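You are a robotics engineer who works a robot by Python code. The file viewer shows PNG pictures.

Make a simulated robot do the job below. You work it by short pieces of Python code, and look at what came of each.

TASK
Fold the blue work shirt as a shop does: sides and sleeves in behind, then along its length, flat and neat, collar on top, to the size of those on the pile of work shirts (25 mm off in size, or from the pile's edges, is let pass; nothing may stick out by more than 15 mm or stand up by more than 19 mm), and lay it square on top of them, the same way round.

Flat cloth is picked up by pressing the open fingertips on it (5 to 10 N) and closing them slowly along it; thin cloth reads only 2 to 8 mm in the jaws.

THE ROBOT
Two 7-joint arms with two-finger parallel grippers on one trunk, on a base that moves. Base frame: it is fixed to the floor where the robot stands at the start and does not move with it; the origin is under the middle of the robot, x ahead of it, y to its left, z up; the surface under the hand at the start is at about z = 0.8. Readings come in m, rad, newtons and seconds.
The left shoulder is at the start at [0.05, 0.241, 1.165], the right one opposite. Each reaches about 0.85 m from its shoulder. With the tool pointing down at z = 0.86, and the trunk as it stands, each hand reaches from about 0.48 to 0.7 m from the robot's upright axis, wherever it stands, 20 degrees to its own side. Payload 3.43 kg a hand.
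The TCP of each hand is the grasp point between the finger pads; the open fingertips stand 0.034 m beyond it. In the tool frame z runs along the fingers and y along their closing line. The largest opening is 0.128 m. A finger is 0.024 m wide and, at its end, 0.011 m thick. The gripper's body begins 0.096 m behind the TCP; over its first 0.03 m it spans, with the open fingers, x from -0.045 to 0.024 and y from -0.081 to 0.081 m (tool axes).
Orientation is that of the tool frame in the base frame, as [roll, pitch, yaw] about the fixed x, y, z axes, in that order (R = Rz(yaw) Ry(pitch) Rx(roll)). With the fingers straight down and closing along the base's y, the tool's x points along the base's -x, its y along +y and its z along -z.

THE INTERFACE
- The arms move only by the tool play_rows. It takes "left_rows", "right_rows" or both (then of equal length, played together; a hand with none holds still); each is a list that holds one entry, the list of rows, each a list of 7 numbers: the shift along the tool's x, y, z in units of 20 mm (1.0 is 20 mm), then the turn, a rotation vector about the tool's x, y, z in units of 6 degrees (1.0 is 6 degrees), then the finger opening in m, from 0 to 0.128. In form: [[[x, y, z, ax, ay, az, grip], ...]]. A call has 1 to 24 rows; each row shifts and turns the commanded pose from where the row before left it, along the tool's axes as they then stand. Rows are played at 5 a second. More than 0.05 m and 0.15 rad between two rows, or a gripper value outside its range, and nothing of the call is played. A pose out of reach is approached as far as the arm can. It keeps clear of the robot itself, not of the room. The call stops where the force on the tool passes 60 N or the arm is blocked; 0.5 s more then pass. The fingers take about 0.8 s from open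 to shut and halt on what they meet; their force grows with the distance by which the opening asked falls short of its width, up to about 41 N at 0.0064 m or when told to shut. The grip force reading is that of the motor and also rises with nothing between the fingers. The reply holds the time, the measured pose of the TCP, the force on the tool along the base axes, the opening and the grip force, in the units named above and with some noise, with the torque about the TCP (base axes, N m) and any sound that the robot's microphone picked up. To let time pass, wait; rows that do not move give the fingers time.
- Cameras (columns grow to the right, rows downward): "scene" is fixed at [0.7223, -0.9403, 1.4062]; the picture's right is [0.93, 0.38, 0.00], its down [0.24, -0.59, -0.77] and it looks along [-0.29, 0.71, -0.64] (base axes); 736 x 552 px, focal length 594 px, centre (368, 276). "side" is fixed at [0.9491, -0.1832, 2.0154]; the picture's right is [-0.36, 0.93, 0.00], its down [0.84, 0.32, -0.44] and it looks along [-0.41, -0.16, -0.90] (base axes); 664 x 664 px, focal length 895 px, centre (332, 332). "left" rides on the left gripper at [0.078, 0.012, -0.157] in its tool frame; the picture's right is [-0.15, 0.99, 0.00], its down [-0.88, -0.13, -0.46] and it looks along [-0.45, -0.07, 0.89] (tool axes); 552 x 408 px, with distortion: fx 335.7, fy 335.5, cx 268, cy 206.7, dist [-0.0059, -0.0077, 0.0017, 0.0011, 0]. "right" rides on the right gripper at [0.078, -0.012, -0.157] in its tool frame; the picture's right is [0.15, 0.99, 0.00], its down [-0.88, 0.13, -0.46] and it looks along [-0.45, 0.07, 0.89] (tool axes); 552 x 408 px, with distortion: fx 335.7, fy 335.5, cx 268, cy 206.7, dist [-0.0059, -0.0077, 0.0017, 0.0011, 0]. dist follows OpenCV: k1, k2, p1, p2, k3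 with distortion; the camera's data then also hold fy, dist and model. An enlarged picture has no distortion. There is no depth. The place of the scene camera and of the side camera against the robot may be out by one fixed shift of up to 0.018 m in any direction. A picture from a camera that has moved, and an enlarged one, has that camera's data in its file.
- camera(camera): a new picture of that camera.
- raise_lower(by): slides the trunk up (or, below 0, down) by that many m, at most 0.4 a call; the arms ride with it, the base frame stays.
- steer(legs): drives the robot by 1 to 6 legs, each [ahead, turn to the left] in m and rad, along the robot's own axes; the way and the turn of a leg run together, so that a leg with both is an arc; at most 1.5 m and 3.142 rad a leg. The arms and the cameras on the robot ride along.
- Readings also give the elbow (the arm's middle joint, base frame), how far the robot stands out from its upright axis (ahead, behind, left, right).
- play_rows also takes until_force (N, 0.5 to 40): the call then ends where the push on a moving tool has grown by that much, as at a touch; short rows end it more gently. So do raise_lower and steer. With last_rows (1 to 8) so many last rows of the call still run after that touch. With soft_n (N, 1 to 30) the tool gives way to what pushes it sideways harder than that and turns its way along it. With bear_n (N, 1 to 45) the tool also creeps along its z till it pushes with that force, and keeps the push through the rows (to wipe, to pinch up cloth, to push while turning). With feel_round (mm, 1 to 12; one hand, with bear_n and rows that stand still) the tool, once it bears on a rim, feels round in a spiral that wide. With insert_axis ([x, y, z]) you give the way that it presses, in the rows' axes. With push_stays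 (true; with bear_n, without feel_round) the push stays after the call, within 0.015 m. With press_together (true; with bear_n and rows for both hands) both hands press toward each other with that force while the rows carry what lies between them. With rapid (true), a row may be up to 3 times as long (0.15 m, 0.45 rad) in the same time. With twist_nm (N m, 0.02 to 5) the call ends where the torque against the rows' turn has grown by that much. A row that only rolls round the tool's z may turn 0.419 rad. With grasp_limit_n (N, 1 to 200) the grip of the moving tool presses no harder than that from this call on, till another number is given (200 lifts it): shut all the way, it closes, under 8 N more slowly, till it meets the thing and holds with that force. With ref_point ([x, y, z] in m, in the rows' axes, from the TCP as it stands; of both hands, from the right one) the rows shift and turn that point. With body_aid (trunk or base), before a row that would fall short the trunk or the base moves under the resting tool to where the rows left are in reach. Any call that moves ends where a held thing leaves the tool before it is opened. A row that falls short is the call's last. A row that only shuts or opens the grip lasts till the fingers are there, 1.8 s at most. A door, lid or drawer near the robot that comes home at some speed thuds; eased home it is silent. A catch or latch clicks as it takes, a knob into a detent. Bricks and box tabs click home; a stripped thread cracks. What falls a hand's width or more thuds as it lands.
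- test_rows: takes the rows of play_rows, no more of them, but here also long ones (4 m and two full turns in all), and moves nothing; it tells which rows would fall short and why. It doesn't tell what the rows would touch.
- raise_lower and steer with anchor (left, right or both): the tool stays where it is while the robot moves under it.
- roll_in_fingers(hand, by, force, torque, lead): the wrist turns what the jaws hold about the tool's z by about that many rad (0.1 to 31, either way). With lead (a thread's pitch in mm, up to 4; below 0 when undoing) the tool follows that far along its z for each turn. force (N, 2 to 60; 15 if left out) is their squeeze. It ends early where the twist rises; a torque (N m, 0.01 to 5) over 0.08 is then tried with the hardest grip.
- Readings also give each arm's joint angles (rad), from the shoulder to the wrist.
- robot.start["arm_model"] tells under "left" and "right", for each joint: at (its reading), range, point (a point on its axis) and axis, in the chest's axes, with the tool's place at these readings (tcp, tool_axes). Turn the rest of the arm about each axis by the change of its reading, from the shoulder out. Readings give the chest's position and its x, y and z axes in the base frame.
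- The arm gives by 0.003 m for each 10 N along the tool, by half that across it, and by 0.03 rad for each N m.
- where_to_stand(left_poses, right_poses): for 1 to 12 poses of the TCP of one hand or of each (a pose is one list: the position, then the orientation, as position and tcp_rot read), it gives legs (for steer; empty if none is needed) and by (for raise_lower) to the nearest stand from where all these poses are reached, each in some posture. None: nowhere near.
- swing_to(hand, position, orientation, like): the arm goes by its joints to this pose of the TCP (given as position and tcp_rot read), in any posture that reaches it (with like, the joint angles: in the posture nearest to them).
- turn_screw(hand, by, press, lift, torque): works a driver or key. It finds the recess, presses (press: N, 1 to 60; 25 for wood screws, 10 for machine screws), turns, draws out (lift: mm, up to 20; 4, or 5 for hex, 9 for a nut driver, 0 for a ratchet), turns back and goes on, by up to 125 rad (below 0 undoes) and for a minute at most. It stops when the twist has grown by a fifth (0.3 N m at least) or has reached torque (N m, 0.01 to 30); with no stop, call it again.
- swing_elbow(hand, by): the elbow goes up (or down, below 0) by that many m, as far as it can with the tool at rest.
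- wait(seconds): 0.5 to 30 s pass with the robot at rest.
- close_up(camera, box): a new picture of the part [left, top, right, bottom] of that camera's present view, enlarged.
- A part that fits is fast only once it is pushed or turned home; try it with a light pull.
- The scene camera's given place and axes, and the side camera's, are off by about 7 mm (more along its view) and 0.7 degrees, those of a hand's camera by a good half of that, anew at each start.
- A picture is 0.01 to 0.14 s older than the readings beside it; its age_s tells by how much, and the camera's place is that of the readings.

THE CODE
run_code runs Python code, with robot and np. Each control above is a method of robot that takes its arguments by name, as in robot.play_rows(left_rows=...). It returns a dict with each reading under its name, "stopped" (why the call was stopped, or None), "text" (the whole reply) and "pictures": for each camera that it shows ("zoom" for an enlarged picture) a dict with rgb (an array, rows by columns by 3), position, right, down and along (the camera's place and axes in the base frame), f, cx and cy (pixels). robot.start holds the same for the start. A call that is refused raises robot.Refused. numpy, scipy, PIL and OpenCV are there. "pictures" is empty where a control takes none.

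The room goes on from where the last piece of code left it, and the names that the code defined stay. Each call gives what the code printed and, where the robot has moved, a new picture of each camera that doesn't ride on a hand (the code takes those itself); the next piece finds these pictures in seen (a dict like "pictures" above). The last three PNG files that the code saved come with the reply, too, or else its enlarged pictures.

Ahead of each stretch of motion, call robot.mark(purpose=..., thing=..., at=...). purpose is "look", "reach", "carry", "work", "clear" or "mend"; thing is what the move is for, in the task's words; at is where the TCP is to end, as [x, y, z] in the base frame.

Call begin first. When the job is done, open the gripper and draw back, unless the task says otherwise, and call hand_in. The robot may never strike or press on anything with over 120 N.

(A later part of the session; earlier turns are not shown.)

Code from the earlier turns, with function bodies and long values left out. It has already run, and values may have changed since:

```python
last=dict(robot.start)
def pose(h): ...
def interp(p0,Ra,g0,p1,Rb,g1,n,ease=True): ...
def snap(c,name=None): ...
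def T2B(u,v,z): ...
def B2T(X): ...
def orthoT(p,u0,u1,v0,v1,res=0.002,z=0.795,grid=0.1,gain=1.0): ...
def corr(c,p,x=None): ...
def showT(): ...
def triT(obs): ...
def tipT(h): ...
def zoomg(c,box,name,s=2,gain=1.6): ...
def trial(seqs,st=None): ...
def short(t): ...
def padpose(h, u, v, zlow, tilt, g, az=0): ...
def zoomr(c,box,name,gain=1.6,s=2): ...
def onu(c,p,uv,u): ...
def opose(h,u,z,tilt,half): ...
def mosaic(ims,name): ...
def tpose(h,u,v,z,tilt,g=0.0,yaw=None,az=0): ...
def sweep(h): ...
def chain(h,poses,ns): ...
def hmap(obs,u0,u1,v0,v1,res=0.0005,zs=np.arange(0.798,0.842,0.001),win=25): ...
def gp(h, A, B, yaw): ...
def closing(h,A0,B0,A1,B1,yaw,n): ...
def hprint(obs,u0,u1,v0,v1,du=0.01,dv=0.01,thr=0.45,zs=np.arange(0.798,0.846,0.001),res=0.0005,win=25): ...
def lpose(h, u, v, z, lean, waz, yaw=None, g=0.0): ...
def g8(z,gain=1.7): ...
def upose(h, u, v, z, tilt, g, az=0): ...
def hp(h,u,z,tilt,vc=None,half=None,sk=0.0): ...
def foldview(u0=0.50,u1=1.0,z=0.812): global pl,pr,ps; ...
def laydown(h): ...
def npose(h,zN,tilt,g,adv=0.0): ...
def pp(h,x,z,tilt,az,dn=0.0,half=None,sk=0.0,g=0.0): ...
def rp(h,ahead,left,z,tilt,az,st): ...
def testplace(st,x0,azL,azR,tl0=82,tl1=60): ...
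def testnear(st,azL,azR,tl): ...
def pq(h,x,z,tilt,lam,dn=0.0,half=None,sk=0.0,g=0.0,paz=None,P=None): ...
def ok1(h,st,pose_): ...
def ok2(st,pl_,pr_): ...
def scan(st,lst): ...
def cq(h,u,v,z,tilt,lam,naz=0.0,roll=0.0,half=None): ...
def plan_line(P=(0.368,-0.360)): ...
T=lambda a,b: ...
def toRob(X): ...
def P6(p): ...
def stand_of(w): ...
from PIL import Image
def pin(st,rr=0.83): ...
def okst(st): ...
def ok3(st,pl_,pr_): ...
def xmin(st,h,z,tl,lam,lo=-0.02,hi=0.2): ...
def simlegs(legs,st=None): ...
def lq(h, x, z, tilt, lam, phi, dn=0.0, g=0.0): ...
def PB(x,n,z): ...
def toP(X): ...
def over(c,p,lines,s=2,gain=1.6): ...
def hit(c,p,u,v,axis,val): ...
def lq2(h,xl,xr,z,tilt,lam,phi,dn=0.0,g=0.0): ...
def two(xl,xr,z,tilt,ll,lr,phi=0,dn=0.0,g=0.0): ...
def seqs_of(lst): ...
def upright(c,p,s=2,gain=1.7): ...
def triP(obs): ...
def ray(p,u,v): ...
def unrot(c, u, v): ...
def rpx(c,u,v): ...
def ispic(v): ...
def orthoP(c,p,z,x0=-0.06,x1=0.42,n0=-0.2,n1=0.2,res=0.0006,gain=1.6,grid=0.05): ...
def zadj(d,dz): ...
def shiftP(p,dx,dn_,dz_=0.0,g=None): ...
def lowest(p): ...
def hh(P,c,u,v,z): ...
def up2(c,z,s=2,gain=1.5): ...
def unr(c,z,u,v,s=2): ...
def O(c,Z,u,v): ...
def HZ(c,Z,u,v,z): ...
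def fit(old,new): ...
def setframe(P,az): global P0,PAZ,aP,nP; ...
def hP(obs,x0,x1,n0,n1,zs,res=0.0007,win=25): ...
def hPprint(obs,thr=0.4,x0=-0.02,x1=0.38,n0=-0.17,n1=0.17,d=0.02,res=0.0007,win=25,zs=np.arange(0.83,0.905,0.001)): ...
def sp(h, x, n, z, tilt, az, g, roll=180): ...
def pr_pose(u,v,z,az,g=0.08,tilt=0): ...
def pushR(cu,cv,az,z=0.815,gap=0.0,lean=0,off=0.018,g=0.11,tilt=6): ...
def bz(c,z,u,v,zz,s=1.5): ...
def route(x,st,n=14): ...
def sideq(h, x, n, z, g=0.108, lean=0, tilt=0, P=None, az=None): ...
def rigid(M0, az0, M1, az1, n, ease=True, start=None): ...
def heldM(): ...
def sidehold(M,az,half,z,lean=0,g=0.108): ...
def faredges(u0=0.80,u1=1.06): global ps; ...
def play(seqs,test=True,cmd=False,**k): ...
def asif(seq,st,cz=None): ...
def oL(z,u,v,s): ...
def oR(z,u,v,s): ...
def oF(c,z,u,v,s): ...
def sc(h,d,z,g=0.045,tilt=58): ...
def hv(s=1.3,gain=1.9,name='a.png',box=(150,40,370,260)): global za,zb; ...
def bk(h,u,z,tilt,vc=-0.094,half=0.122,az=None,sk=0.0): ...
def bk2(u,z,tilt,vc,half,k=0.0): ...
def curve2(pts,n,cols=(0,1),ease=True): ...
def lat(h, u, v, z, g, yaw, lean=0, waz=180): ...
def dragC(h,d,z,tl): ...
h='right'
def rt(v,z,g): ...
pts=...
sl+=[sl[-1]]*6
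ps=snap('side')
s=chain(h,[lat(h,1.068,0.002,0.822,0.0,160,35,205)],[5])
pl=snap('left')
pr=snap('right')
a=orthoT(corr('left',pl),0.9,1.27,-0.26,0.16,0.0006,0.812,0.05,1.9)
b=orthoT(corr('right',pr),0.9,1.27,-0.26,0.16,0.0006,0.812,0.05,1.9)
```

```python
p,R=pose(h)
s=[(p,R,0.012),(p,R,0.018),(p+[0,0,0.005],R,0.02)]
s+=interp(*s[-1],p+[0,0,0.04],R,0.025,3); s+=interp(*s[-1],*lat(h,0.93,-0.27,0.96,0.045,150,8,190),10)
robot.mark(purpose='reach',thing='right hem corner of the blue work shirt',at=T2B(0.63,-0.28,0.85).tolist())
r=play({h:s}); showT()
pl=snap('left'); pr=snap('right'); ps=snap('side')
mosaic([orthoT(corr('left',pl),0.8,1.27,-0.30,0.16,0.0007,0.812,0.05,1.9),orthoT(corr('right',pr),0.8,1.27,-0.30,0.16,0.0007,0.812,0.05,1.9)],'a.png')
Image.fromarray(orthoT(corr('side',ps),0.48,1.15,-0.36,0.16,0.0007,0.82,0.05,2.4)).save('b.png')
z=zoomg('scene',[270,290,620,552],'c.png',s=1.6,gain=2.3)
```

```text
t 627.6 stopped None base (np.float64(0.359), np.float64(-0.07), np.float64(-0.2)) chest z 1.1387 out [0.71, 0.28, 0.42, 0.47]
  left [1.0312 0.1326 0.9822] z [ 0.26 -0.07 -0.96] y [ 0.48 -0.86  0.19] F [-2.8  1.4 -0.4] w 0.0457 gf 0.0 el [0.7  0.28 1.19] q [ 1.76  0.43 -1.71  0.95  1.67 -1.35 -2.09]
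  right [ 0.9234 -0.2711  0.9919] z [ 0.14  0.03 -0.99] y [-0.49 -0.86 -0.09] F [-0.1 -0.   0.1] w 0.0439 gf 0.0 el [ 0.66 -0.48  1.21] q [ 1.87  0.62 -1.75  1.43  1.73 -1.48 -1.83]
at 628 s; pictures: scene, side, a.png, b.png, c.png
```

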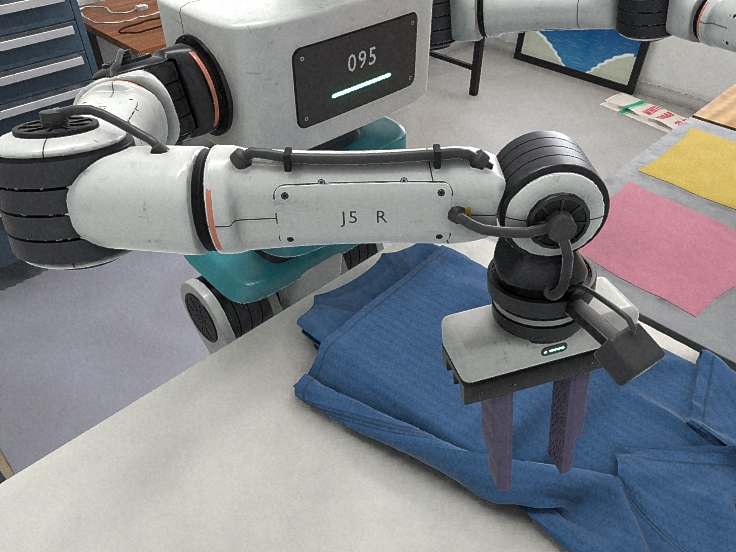

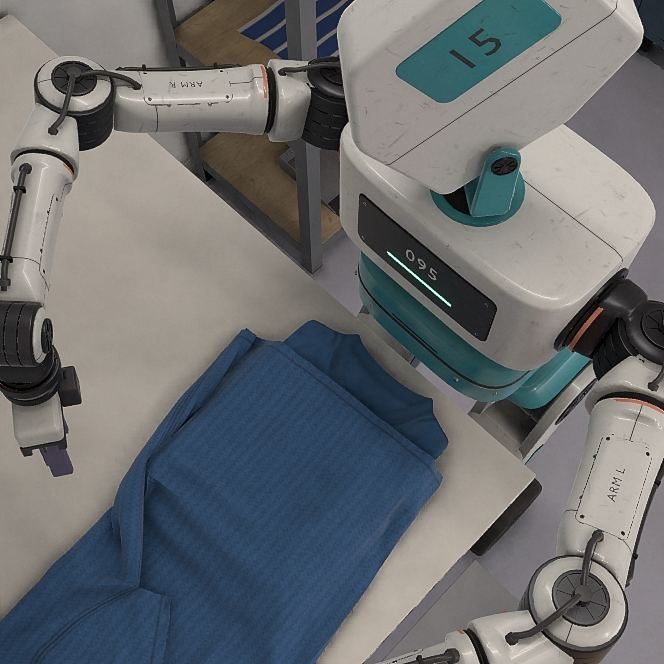

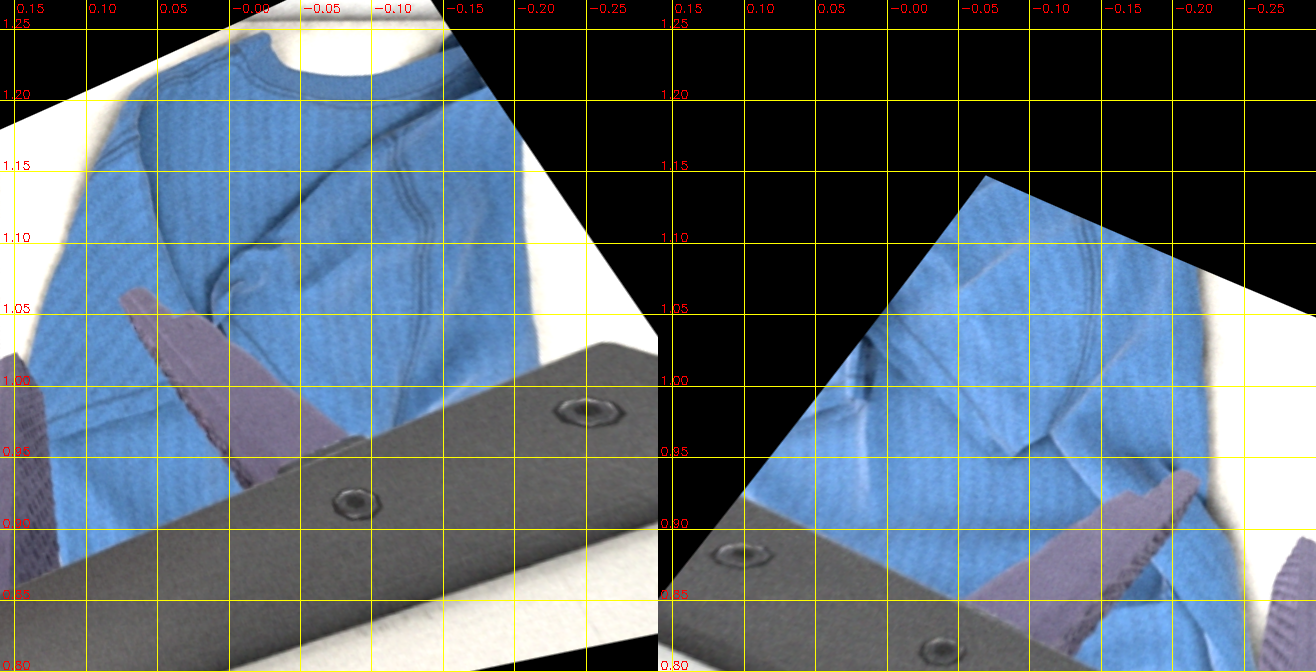

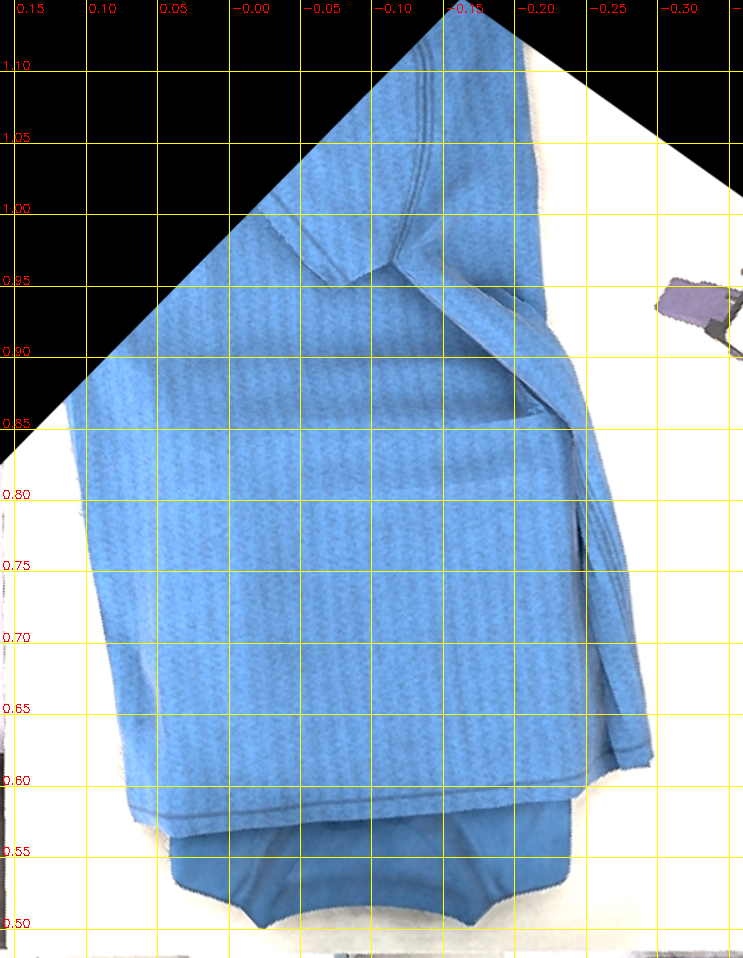

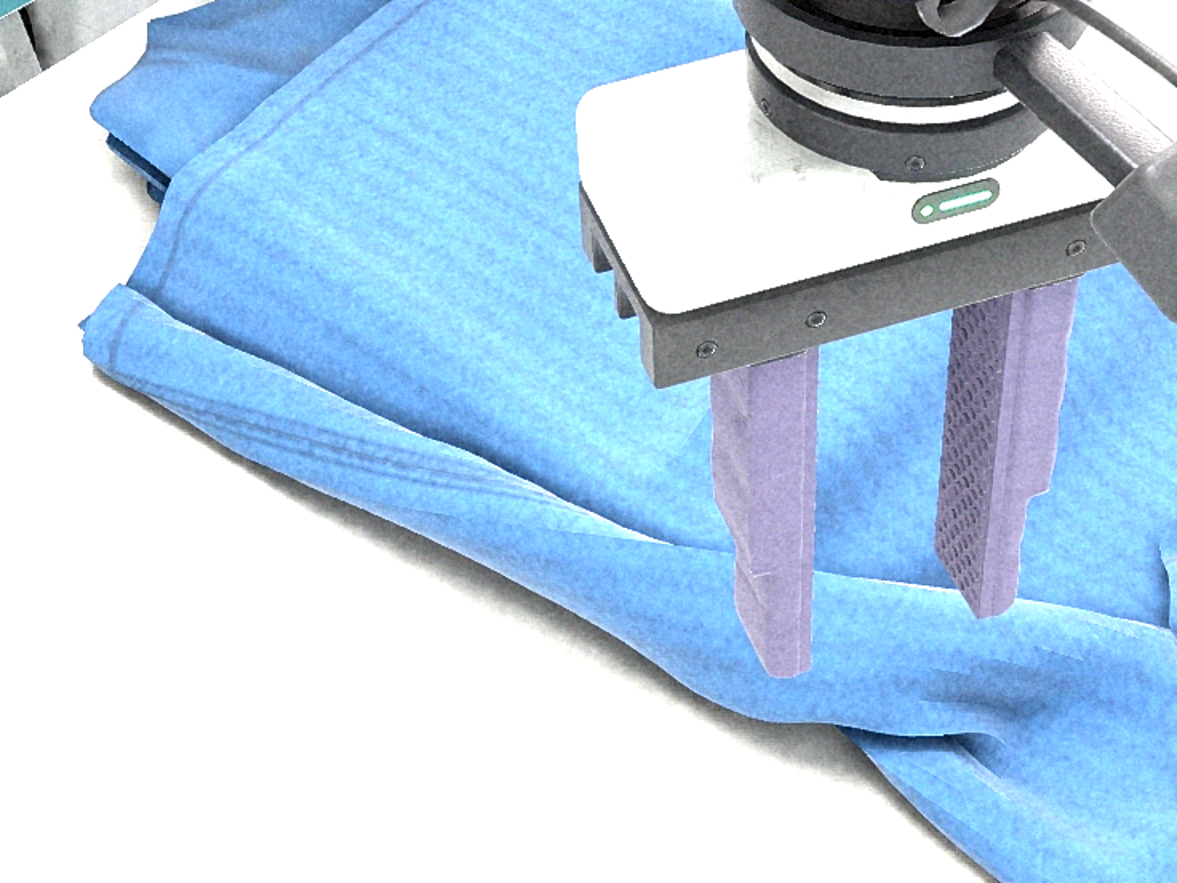

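```python
h='left'
hv_=lat(h,1.0,0.03,0.868,0.046,-178,10)
s=chain(h,[hv_],[8])
robot.mark(purpose='reach',thing='left sleeve of the blue work shirt',at=hv_[0].tolist())
r=play({h:s[:5]}); B0=robot.close_up(camera='left',box=[120,0,480,270])['pictures']['zoom']
r=play({h:s[5:]},cmd=True); B1=robot.close_up(camera='left',box=[120,0,480,270])['pictures']['zoom']
showT()
Image.fromarray(g8(B1,2.0)).resize((1104,822),Image.BICUBIC).save('b.png')
Image.fromarray(orthoT(corr('left',B1),0.92,1.12,-0.12,0.12,0.00025,0.815,0.02,2.0)).save('a.png')
_=hprint([('left',B0),('left',B1)],0.95,1.11,-0.06,0.08,du=0.01,dv=0.006,zs=np.arange(0.796,0.845,0.001),thr=0.4,win=19)
```

```text
t 630.2 stopped None base (np.float64(0.359), np.float64(-0.07), np.float64(-0.2)) chest z 1.1377 out [0.7, 0.28, 0.36, 0.47]
  left [0.9935 0.0299 0.9019] z [ 0.17 -0.   -0.98] y [ 0.04 -1.    0.01] F [-2.2  2.7 -0.3] w 0.0457 gf 0.2 el [0.72 0.22 1.16] q [ 1.66  0.22 -1.78  0.97  1.63 -1.34 -2.35]
  right [ 0.9237 -0.2709  0.9916] z [ 0.14  0.03 -0.99] y [-0.49 -0.86 -0.09] F [0.2 0.1 0.5] w 0.0439 gf 0.1 el [ 0.66 -0.48  1.21] q [ 1.87  0.61 -1.75  1.42  1.73 -1.48 -1.83]
        74   68   62   56   50   44   38   32   26   20   14    8    2   -4  -10  -16  -22  -28  -34  -40  -46  -52  -58
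1.100    8    7    9    8    8    6    6    6    6    5    3    3    2    2    5    5    1   -3    .    .    .    .    .
1.090    8    7    7    8    9    7    5    5    6    7    4    3    9   10   10   11   13   13   15   14   12    8    5
1.080    8    7    7    8    8    7    5    5    6    7    5    9    9   11   13   14   13   12   10   11   11    8    6
1.070    6    6    6    6    7    8    9    7    7    9   15   15   14   17   17   13   11   11    9   11   11   12   12
1.060    6    6    7    8    7    8   10    8    7   10   16   24   23   16    7    8    8    8   10   10   11   11   12
1.050    6    6    6    4    5    6    8   10    9   11   22   24   20   12    6    6    6    8   10   10   10   10    8
1.040    7    6    6    5    6    6    8   10   12   15   20   18   12    9    8    9    7    8    7    7    5    9   12
1.030    6    6    6    6    6    7    7   11   13   17   17   15   11   10    9    9    8    7    6    5    7    5    4
1.020    7    6    6    6    6    7    8    9   12    .   20   18   10    9    8    8    8    8    7    6    5    8    6
1.010    7    5    6    7    7    7   10   15    .   27    .   13    6    9    7    7    8    7    7    8    7    6    9
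1.000    6    .   -1    6    6    6    6   12    .    .    5   13   44    5    6    6    8    9   10    8    8    7    8
0.990   23    .    8    8    9    8    7    4    .    .   -3   -1   22    6    .    2    3    6    8    8    6    8    8
0.980    .    .    .    6    8    6    3    1    6    .   29   29    0   17    7    5    3    3    2   10    8    8    8
0.970    .    .    4    0    1    3    3    3    2    .    .   41   34   34    .    .    .    .    .    6    5    7    8
0.960    .   39    3    2    4    3    1    4    6   -1    .    3   -4   44    .    .    .   -4    .   15    3    3    8
at 630 s; pictures: scene, side, b.png, a.png
```

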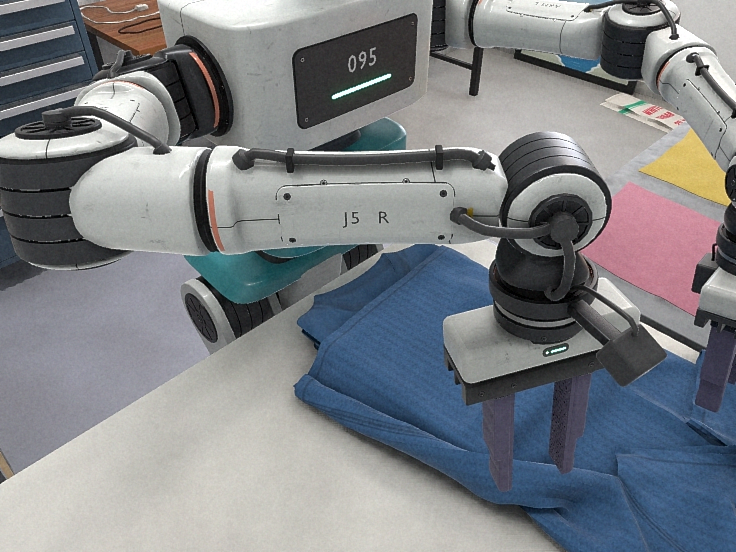

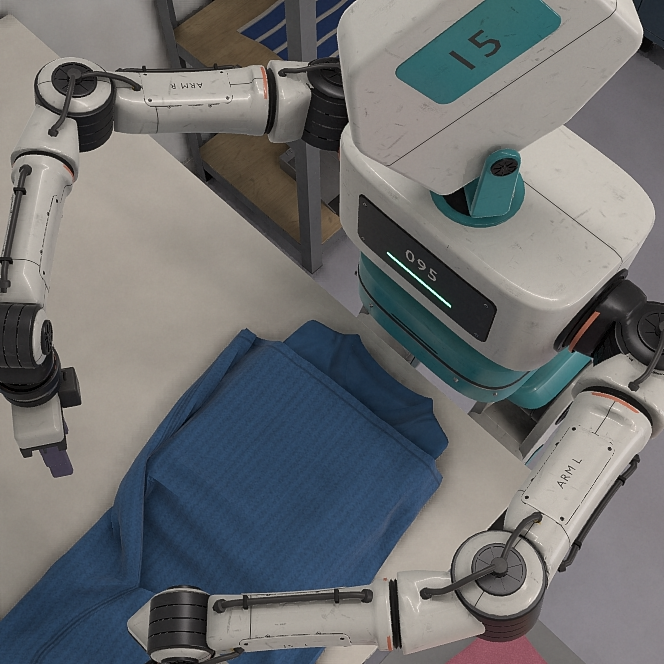

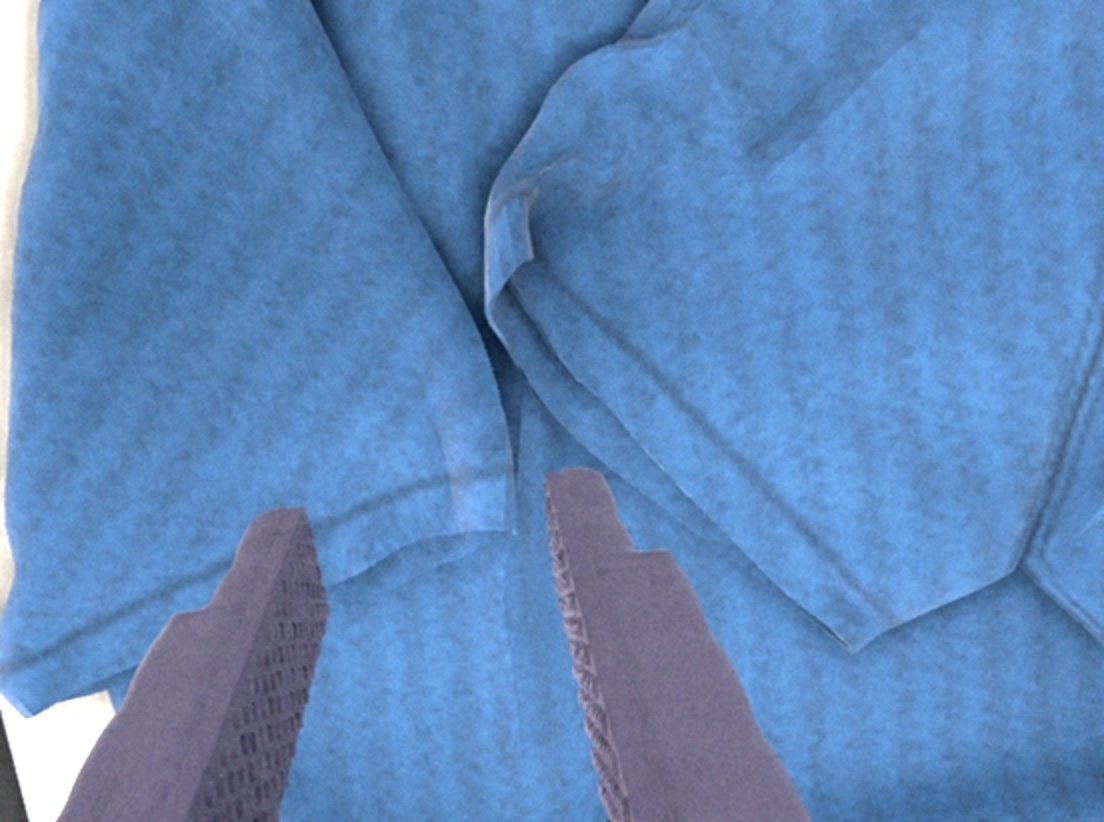

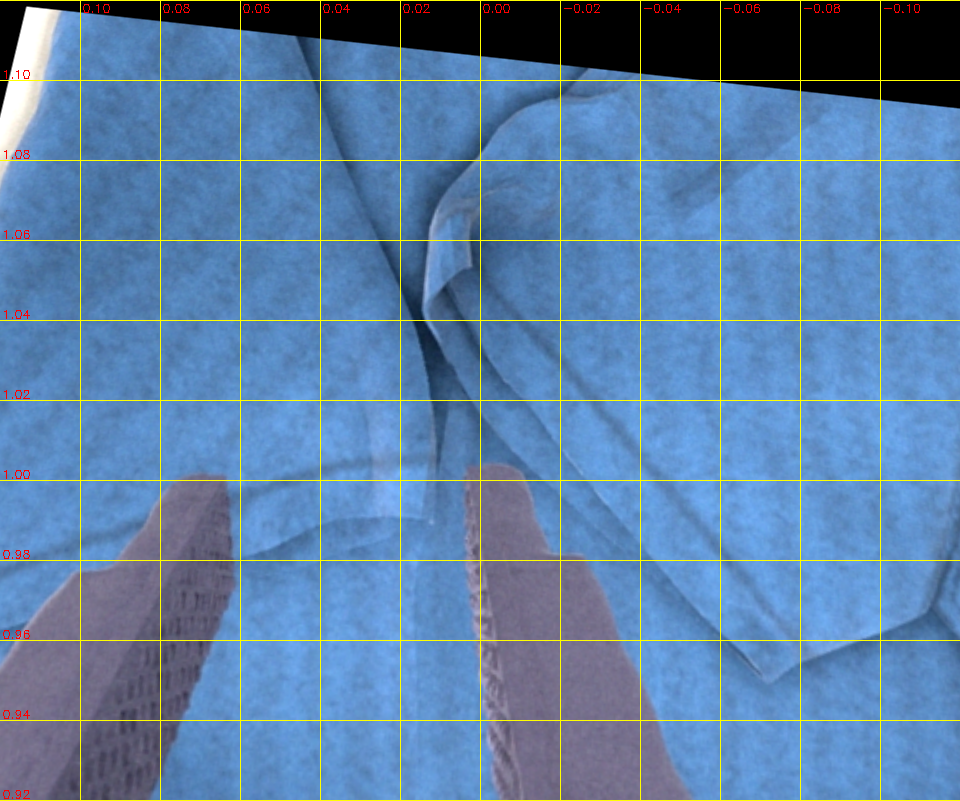

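```python
zc=zoomg('scene',[640,380,736,460],'c.png',s=1.5,gain=2.6)
Image.fromarray(g8(B0,2.0)).resize((1104,822),Image.BICUBIC).save('b.png')
zb2=robot.close_up(camera='left',box=[235,120,325,220])['pictures']['zoom']; Image.fromarray(g8(zb2,2.1)).resize((zb2['rgb'].shape[1]*2,zb2['rgb'].shape[0]*2),Image.BICUBIC).save('a.png')
```

```text
at 630 s; pictures: c.png, b.png, a.png
```

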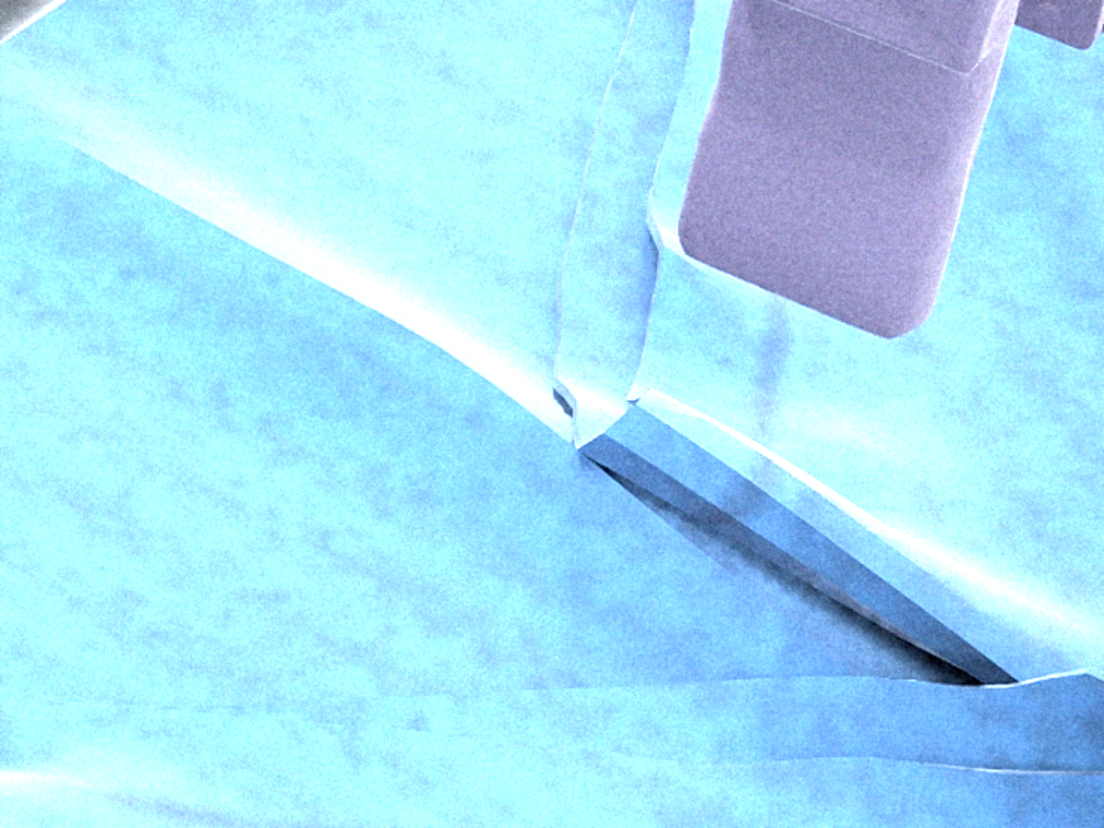

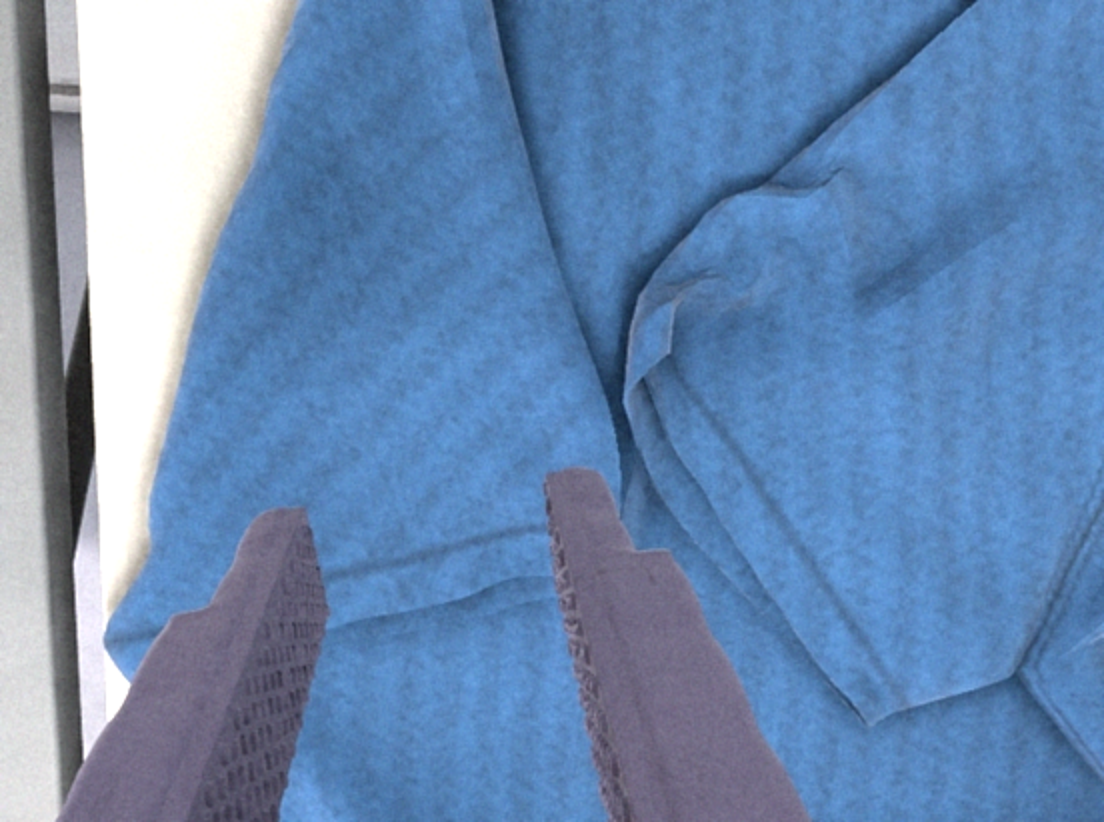

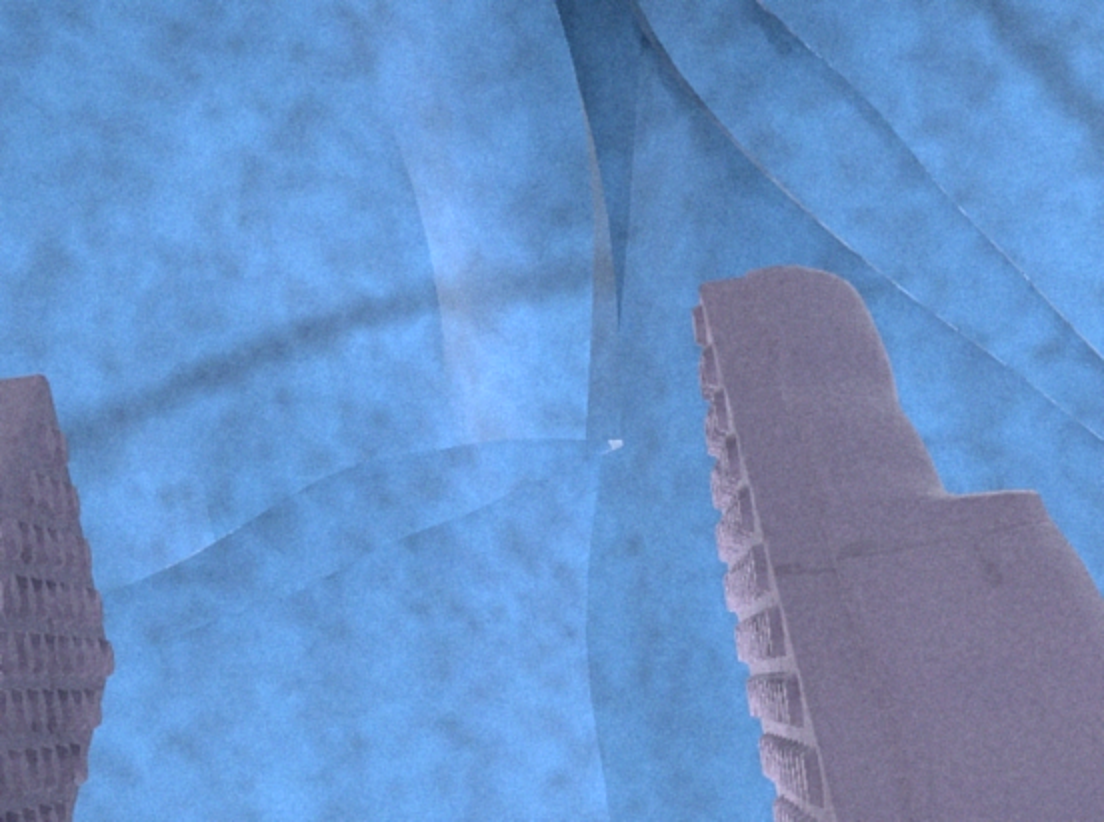

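```python
print('lower corner',triT([oF('scene',zc,578,447,1.5),oF('left',zb2,615,447,2)]))
print('upper corner',triT([oF('scene',zc,632,402,1.5),oF('left',zb2,588,440,2)]))
print('stitch top',triT([oF('scene',zc,762,455,1.5),oF('left',zb2,590,275,2)]))
print('stitch edge',triT([oF('scene',zc,730,520,1.5),oF('left',zb2,612,275,2)]))
def hitT(c,p,u,v,axis,val):
    pc=corr(c,p); o=B2T(pc['position']); d=B2T(ray(pc,u,v)); return (o+d*(val-o[axis])/d[axis]).round(4)
print('ridge',[hitT('scene',zc,u/1.5,v/1.5,1,0.016) for u,v in[(500,385),(400,322),(250,235),(100,155)]])
```

```text
lower corner (array([0.9863, 0.0122, 0.8077]), [[7.1, 5.9], [-0.3, 7.6]])
upper corner (array([0.9887, 0.0148, 0.8161]), [[7.8, 6.5], [-0.3, 8.5]])
stitch top (array([1.0035, 0.0134, 0.8209]), [[13.1, 9.8], [0.1, 13.8]])
stitch edge (array([1.0031, 0.0111, 0.8116]), [[7.3, 5.3], [-0.1, 7.4]])
ridge [array([0.9745, 0.016 , 0.8064]), array([0.9622, 0.016 , 0.8068]), array([0.9436, 0.016 , 0.8063]), array([0.9248, 0.016 , 0.8047])]
at 630 s; pictures: none, as the robot has not moved
```

```python
h='left'
def lt(v,z,g): return lat(h,1.006,v,z,g,-178,9)
s=chain(h,[lt(0.0225,0.8145,0.038)],[4])+[lt(v,0.8145,g) for v,g in[(0.021,0.03),(0.019,0.021),(0.0175,0.012)]]+[lt(0.017,0.815,0.0)]*4
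r=play({h:s},grasp_limit_n=14); print(last['left_grip_width'],last['left_grasp_force'],tipT(h))
r=play({h:chain(h,[lat(h,1.008,0.012,0.855,0.0,-178,10)],[4])}); showT()
B1=robot.close_up(camera='left',box=[120,0,480,270])['pictures']['zoom']
Image.fromarray(g8(B1,2.0)).resize((1104,822),Image.BICUBIC).save('b.png')
zc=zoomg('scene',[600,340,736,470],'c.png',s=1.3,gain=2.0)
```

```text
0.0025 12.9 [1.0062174  0.01725817 0.8157189 ]
t 635.3 stopped None base (np.float64(0.359), np.float64(-0.07), np.float64(-0.2)) chest z 1.1385 out [0.71, 0.28, 0.33, 0.47]
  left [1.0022 0.0123 0.8882] z [ 0.17 -0.   -0.99] y [ 0.04 -1.    0.01] F [-1.9  1.9 -1.5] w 0.0025 gf 13.0 el [0.72 0.19 1.15] q [ 1.62  0.13 -1.77  0.85  1.62 -1.33 -2.38]
  right [ 0.9239 -0.2712  0.9914] z [ 0.14  0.03 -0.99] y [-0.49 -0.86 -0.09] F [-0.1  0.1  0.4] w 0.0439 gf 0.1 el [ 0.66 -0.48  1.21] q [ 1.86  0.62 -1.75  1.42  1.72 -1.48 -1.83]
at 635 s; pictures: scene, side, b.png, c.png
```

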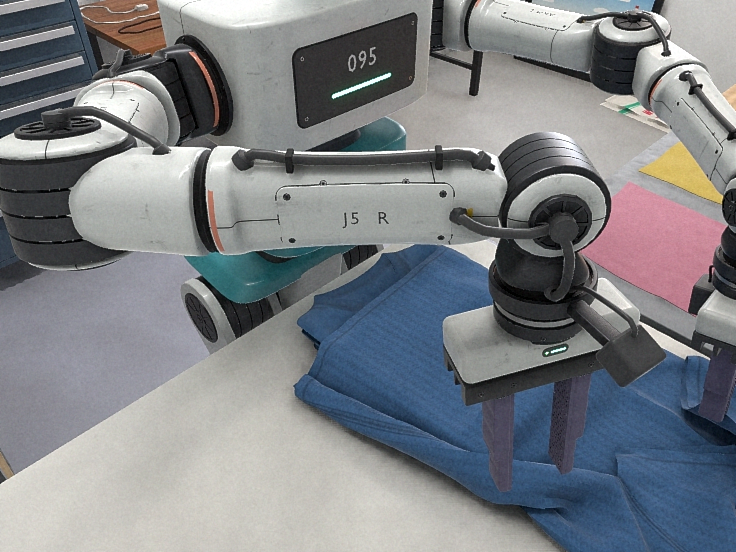

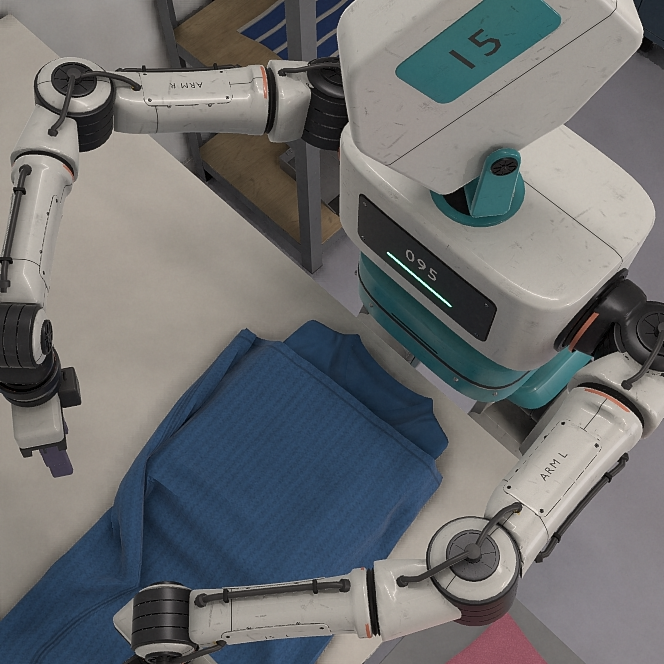

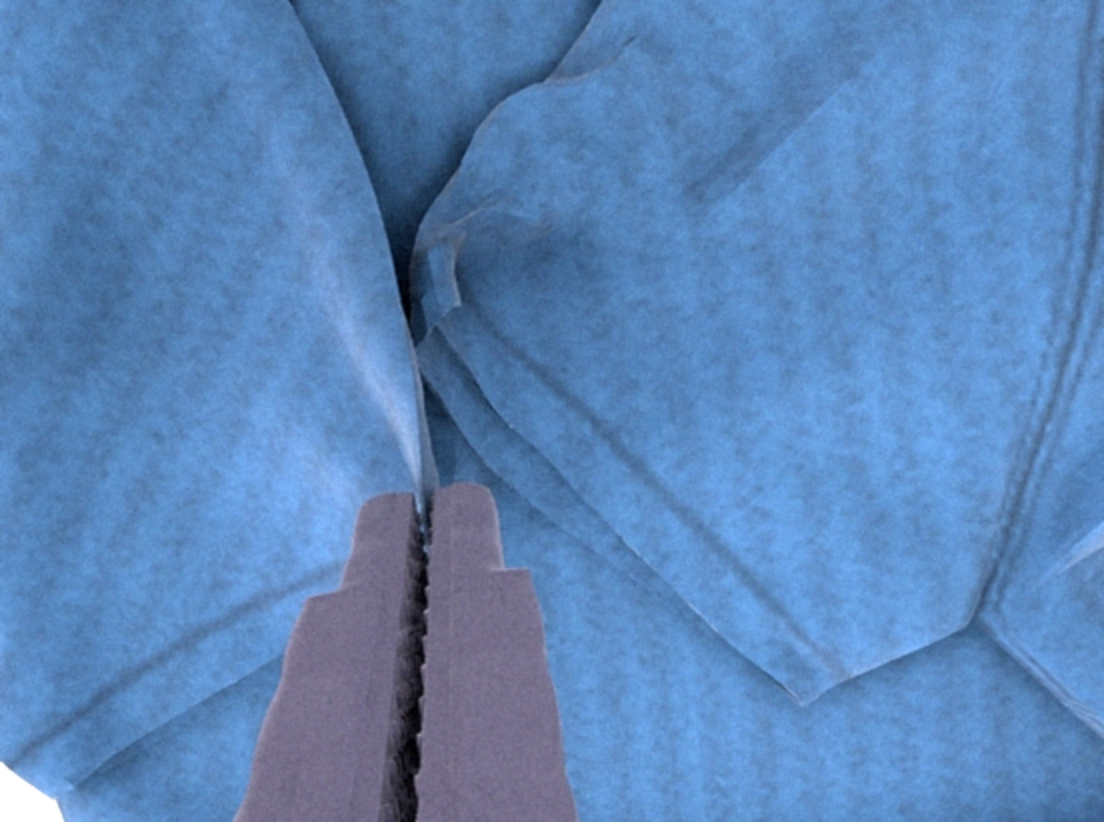

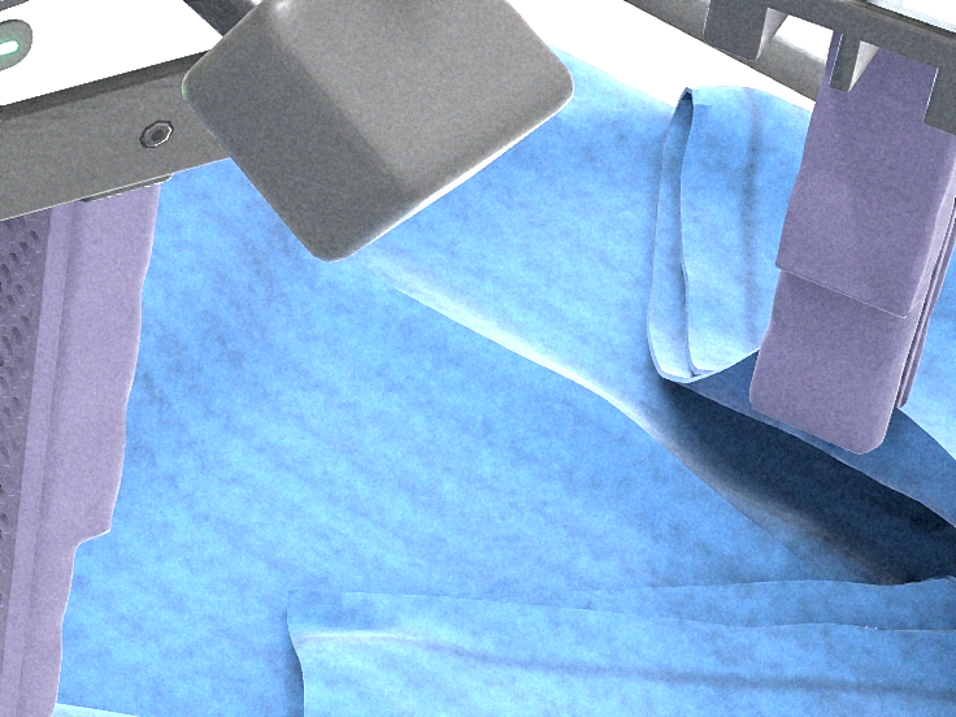

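```python
pts=[(1.008,0.012,0.855,10,180,-178),(1.014,-0.05,0.882,17,168,-168),(1.04,-0.113,0.876,26,158,-156),(1.072,-0.152,0.842,34,154,-146)]
sl=[lat('left',u,v,z,0.0,y,l,w) for u,v,z,l,w,y in curve2(pts,14,(0,1,2))]
sr=chain('right',[lat('right',0.80,-0.42,0.98,0.045,110,0)],[9]); sr+=[sr[-1]]*5
seqs={'left':sl,'right':sr}
t=trial(seqs); print(short(t))
if t.startswith('every'):
    robot.mark(purpose='work',thing='left sleeve of the blue work shirt',at=sl[-1][0].tolist())
    r=play(seqs); showT()
    pl=snap('left'); ps=snap('side'); pc=snap('scene')
    mosaic([orthoT(corr('left',pl),0.8,1.27,-0.27,0.16,0.0007,0.812,0.05,1.9),orthoT(corr('side',ps),0.8,1.27,-0.27,0.16,0.0007,0.812,0.05,2.4),orthoT(corr('scene',pc),0.8,1.27,-0.27,0.16,0.0007,0.812,0.05,2.0)],'a.png')
    Image.fromarray(g8(pl,1.9)).resize((1104,816),Image.BICUBIC).save('b.png')
```

```text
every row is in reach
t 638.7 stopped None base (np.float64(0.359), np.float64(-0.07), np.float64(-0.2)) chest z 1.1385 out [0.72, 0.28, 0.3, 0.58]
  left [ 1.0543 -0.1446  0.8693] z [ 0.5  -0.24 -0.83] y [ 0.42 -0.77  0.48] F [-3.6  4.3  0.4] w 0.0025 gf 12.9 el [0.72 0.11 1.11] q [ 1.5  -0.12 -1.74  0.69  1.39 -0.86 -1.63]
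  right [ 0.7999 -0.4198  1.0143] z [-0.  0. -1.] y [-0.94 -0.34 -0.  ] F [-1.   0.3  0.7] w 0.0439 gf 0.1 el [ 0.55 -0.58  1.2 ] q [ 2.01  1.11 -1.78  1.76  1.8  -1.72 -1.27]
at 639 s; pictures: scene, side, a.png, b.png
```

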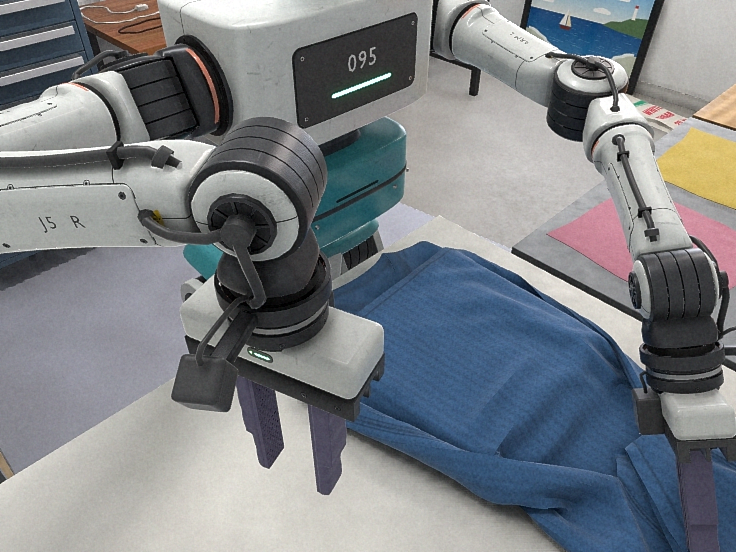

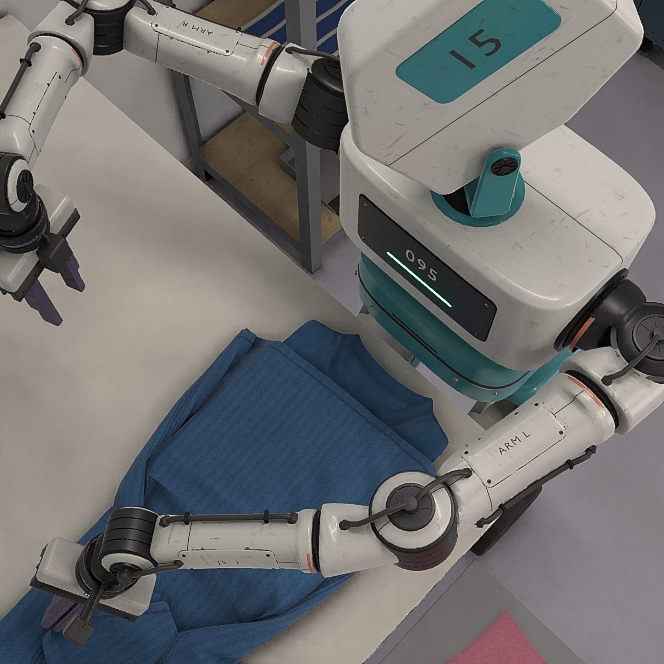

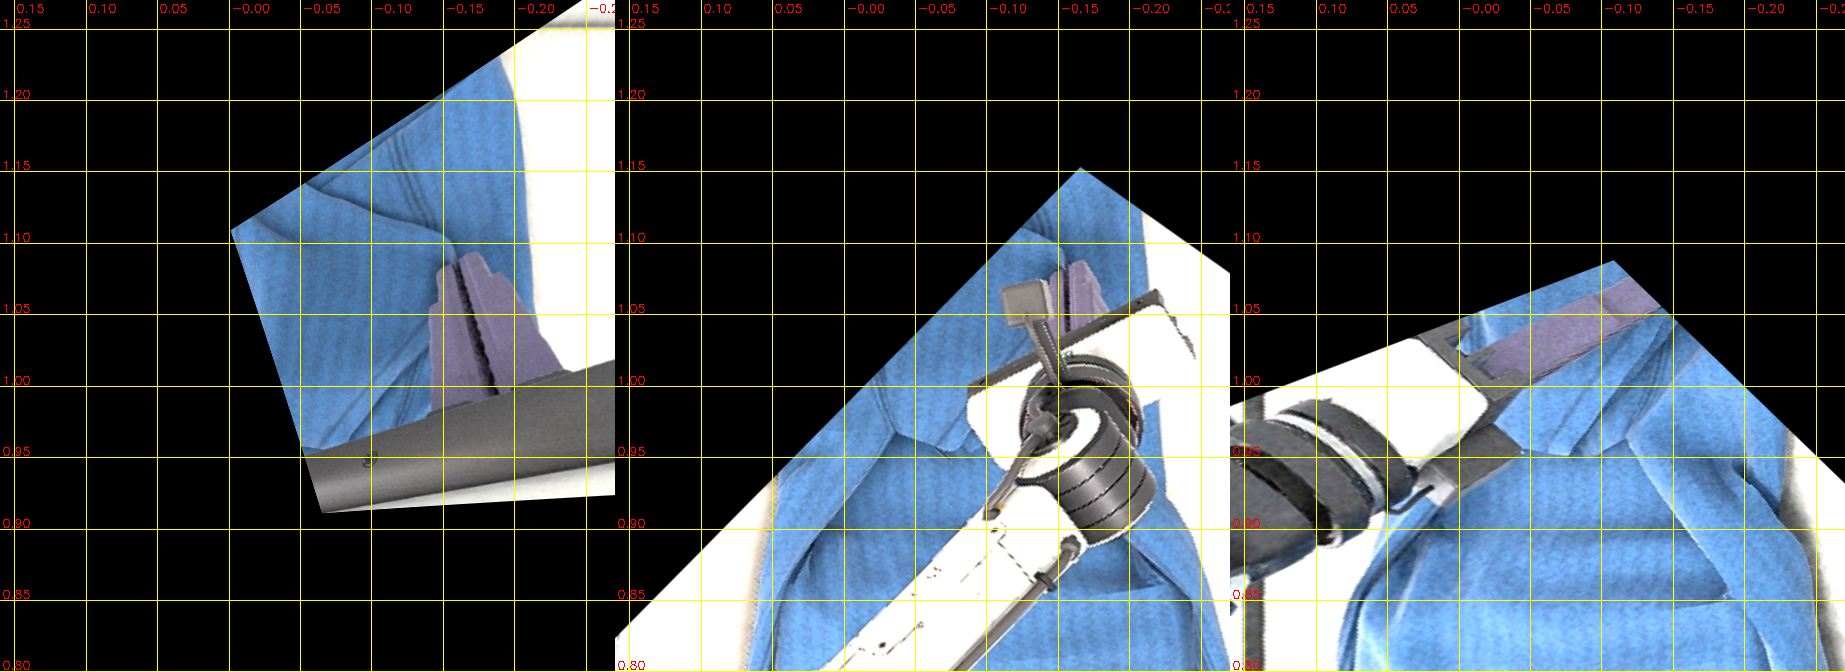

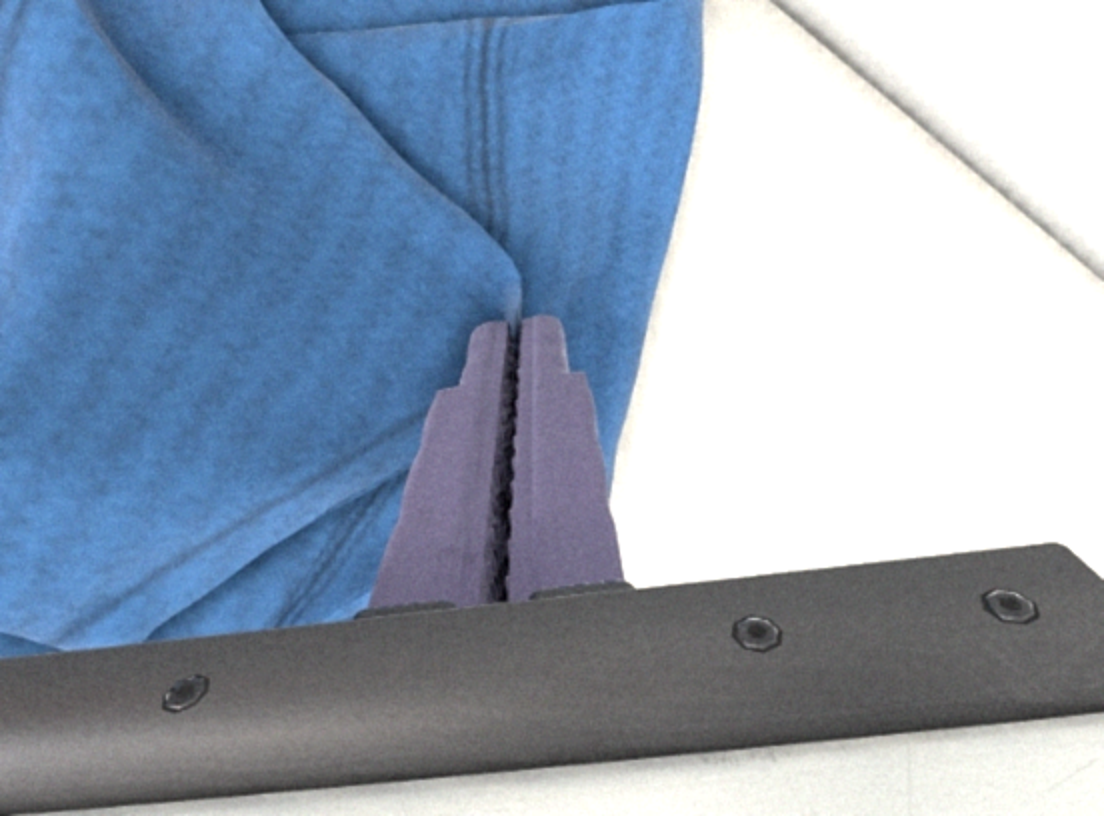

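```python
h='left'
s=chain(h,[lat(h,1.072,-0.174,0.824,0.0,-144,36,153)],[4]); p,R,_=s[-1]
s+=[(p,R,0.012),(p,R,0.018),(p+[0,0,0.005],R,0.02)]
s+=interp(*s[-1],p+[0,0,0.04],R,0.025,3); s+=interp(*s[-1],*lat(h,1.0,0.0,1.0,0.045,-150,14,165),10)
t=trial({h:s}); print(short(t))
if t.startswith('every'):
    r=play({h:s[:17]}); B0=snap('left'); r=play({h:s[17:]},cmd=True); showT()
    pl=snap('left'); ps=snap('side'); pc=snap('scene')
    B1=robot.close_up(camera='left',box=[200,0,552,270])['pictures']['zoom']
    mosaic([orthoT(corr('left',pl),0.8,1.27,-0.27,0.12,0.0006,0.812,0.05,1.9),orthoT(corr('side',ps),0.8,1.27,-0.27,0.12,0.0006,0.812,0.05,2.4)],'a.png')
    Image.fromarray(g8(B1,2.0)).resize((1104,846),Image.BICUBIC).save('b.png')
```

```text
every row is in reach
t 644.3 stopped None base (np.float64(0.359), np.float64(-0.07), np.float64(-0.2)) chest z 1.1386 out [0.68, 0.28, 0.35, 0.58]
  left [0.992  0.0027 1.0339] z [ 0.23 -0.06 -0.97] y [ 0.48 -0.86  0.17] F [-2.5  2.  -0.5] w 0.0455 gf 0.1 el [0.71 0.21 1.22] q [ 1.84  0.2  -1.65  0.96  1.68 -1.49 -1.85]
  right [ 0.7999 -0.42    1.0142] z [-0.  0. -1.] y [-0.94 -0.34 -0.  ] F [-1.   1.3  0.3] w 0.0439 gf 0.0 el [ 0.55 -0.58  1.2 ] q [ 2.01  1.11 -1.78  1.76  1.8  -1.72 -1.27]
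at 644 s; pictures: scene, side, a.png, b.png
```

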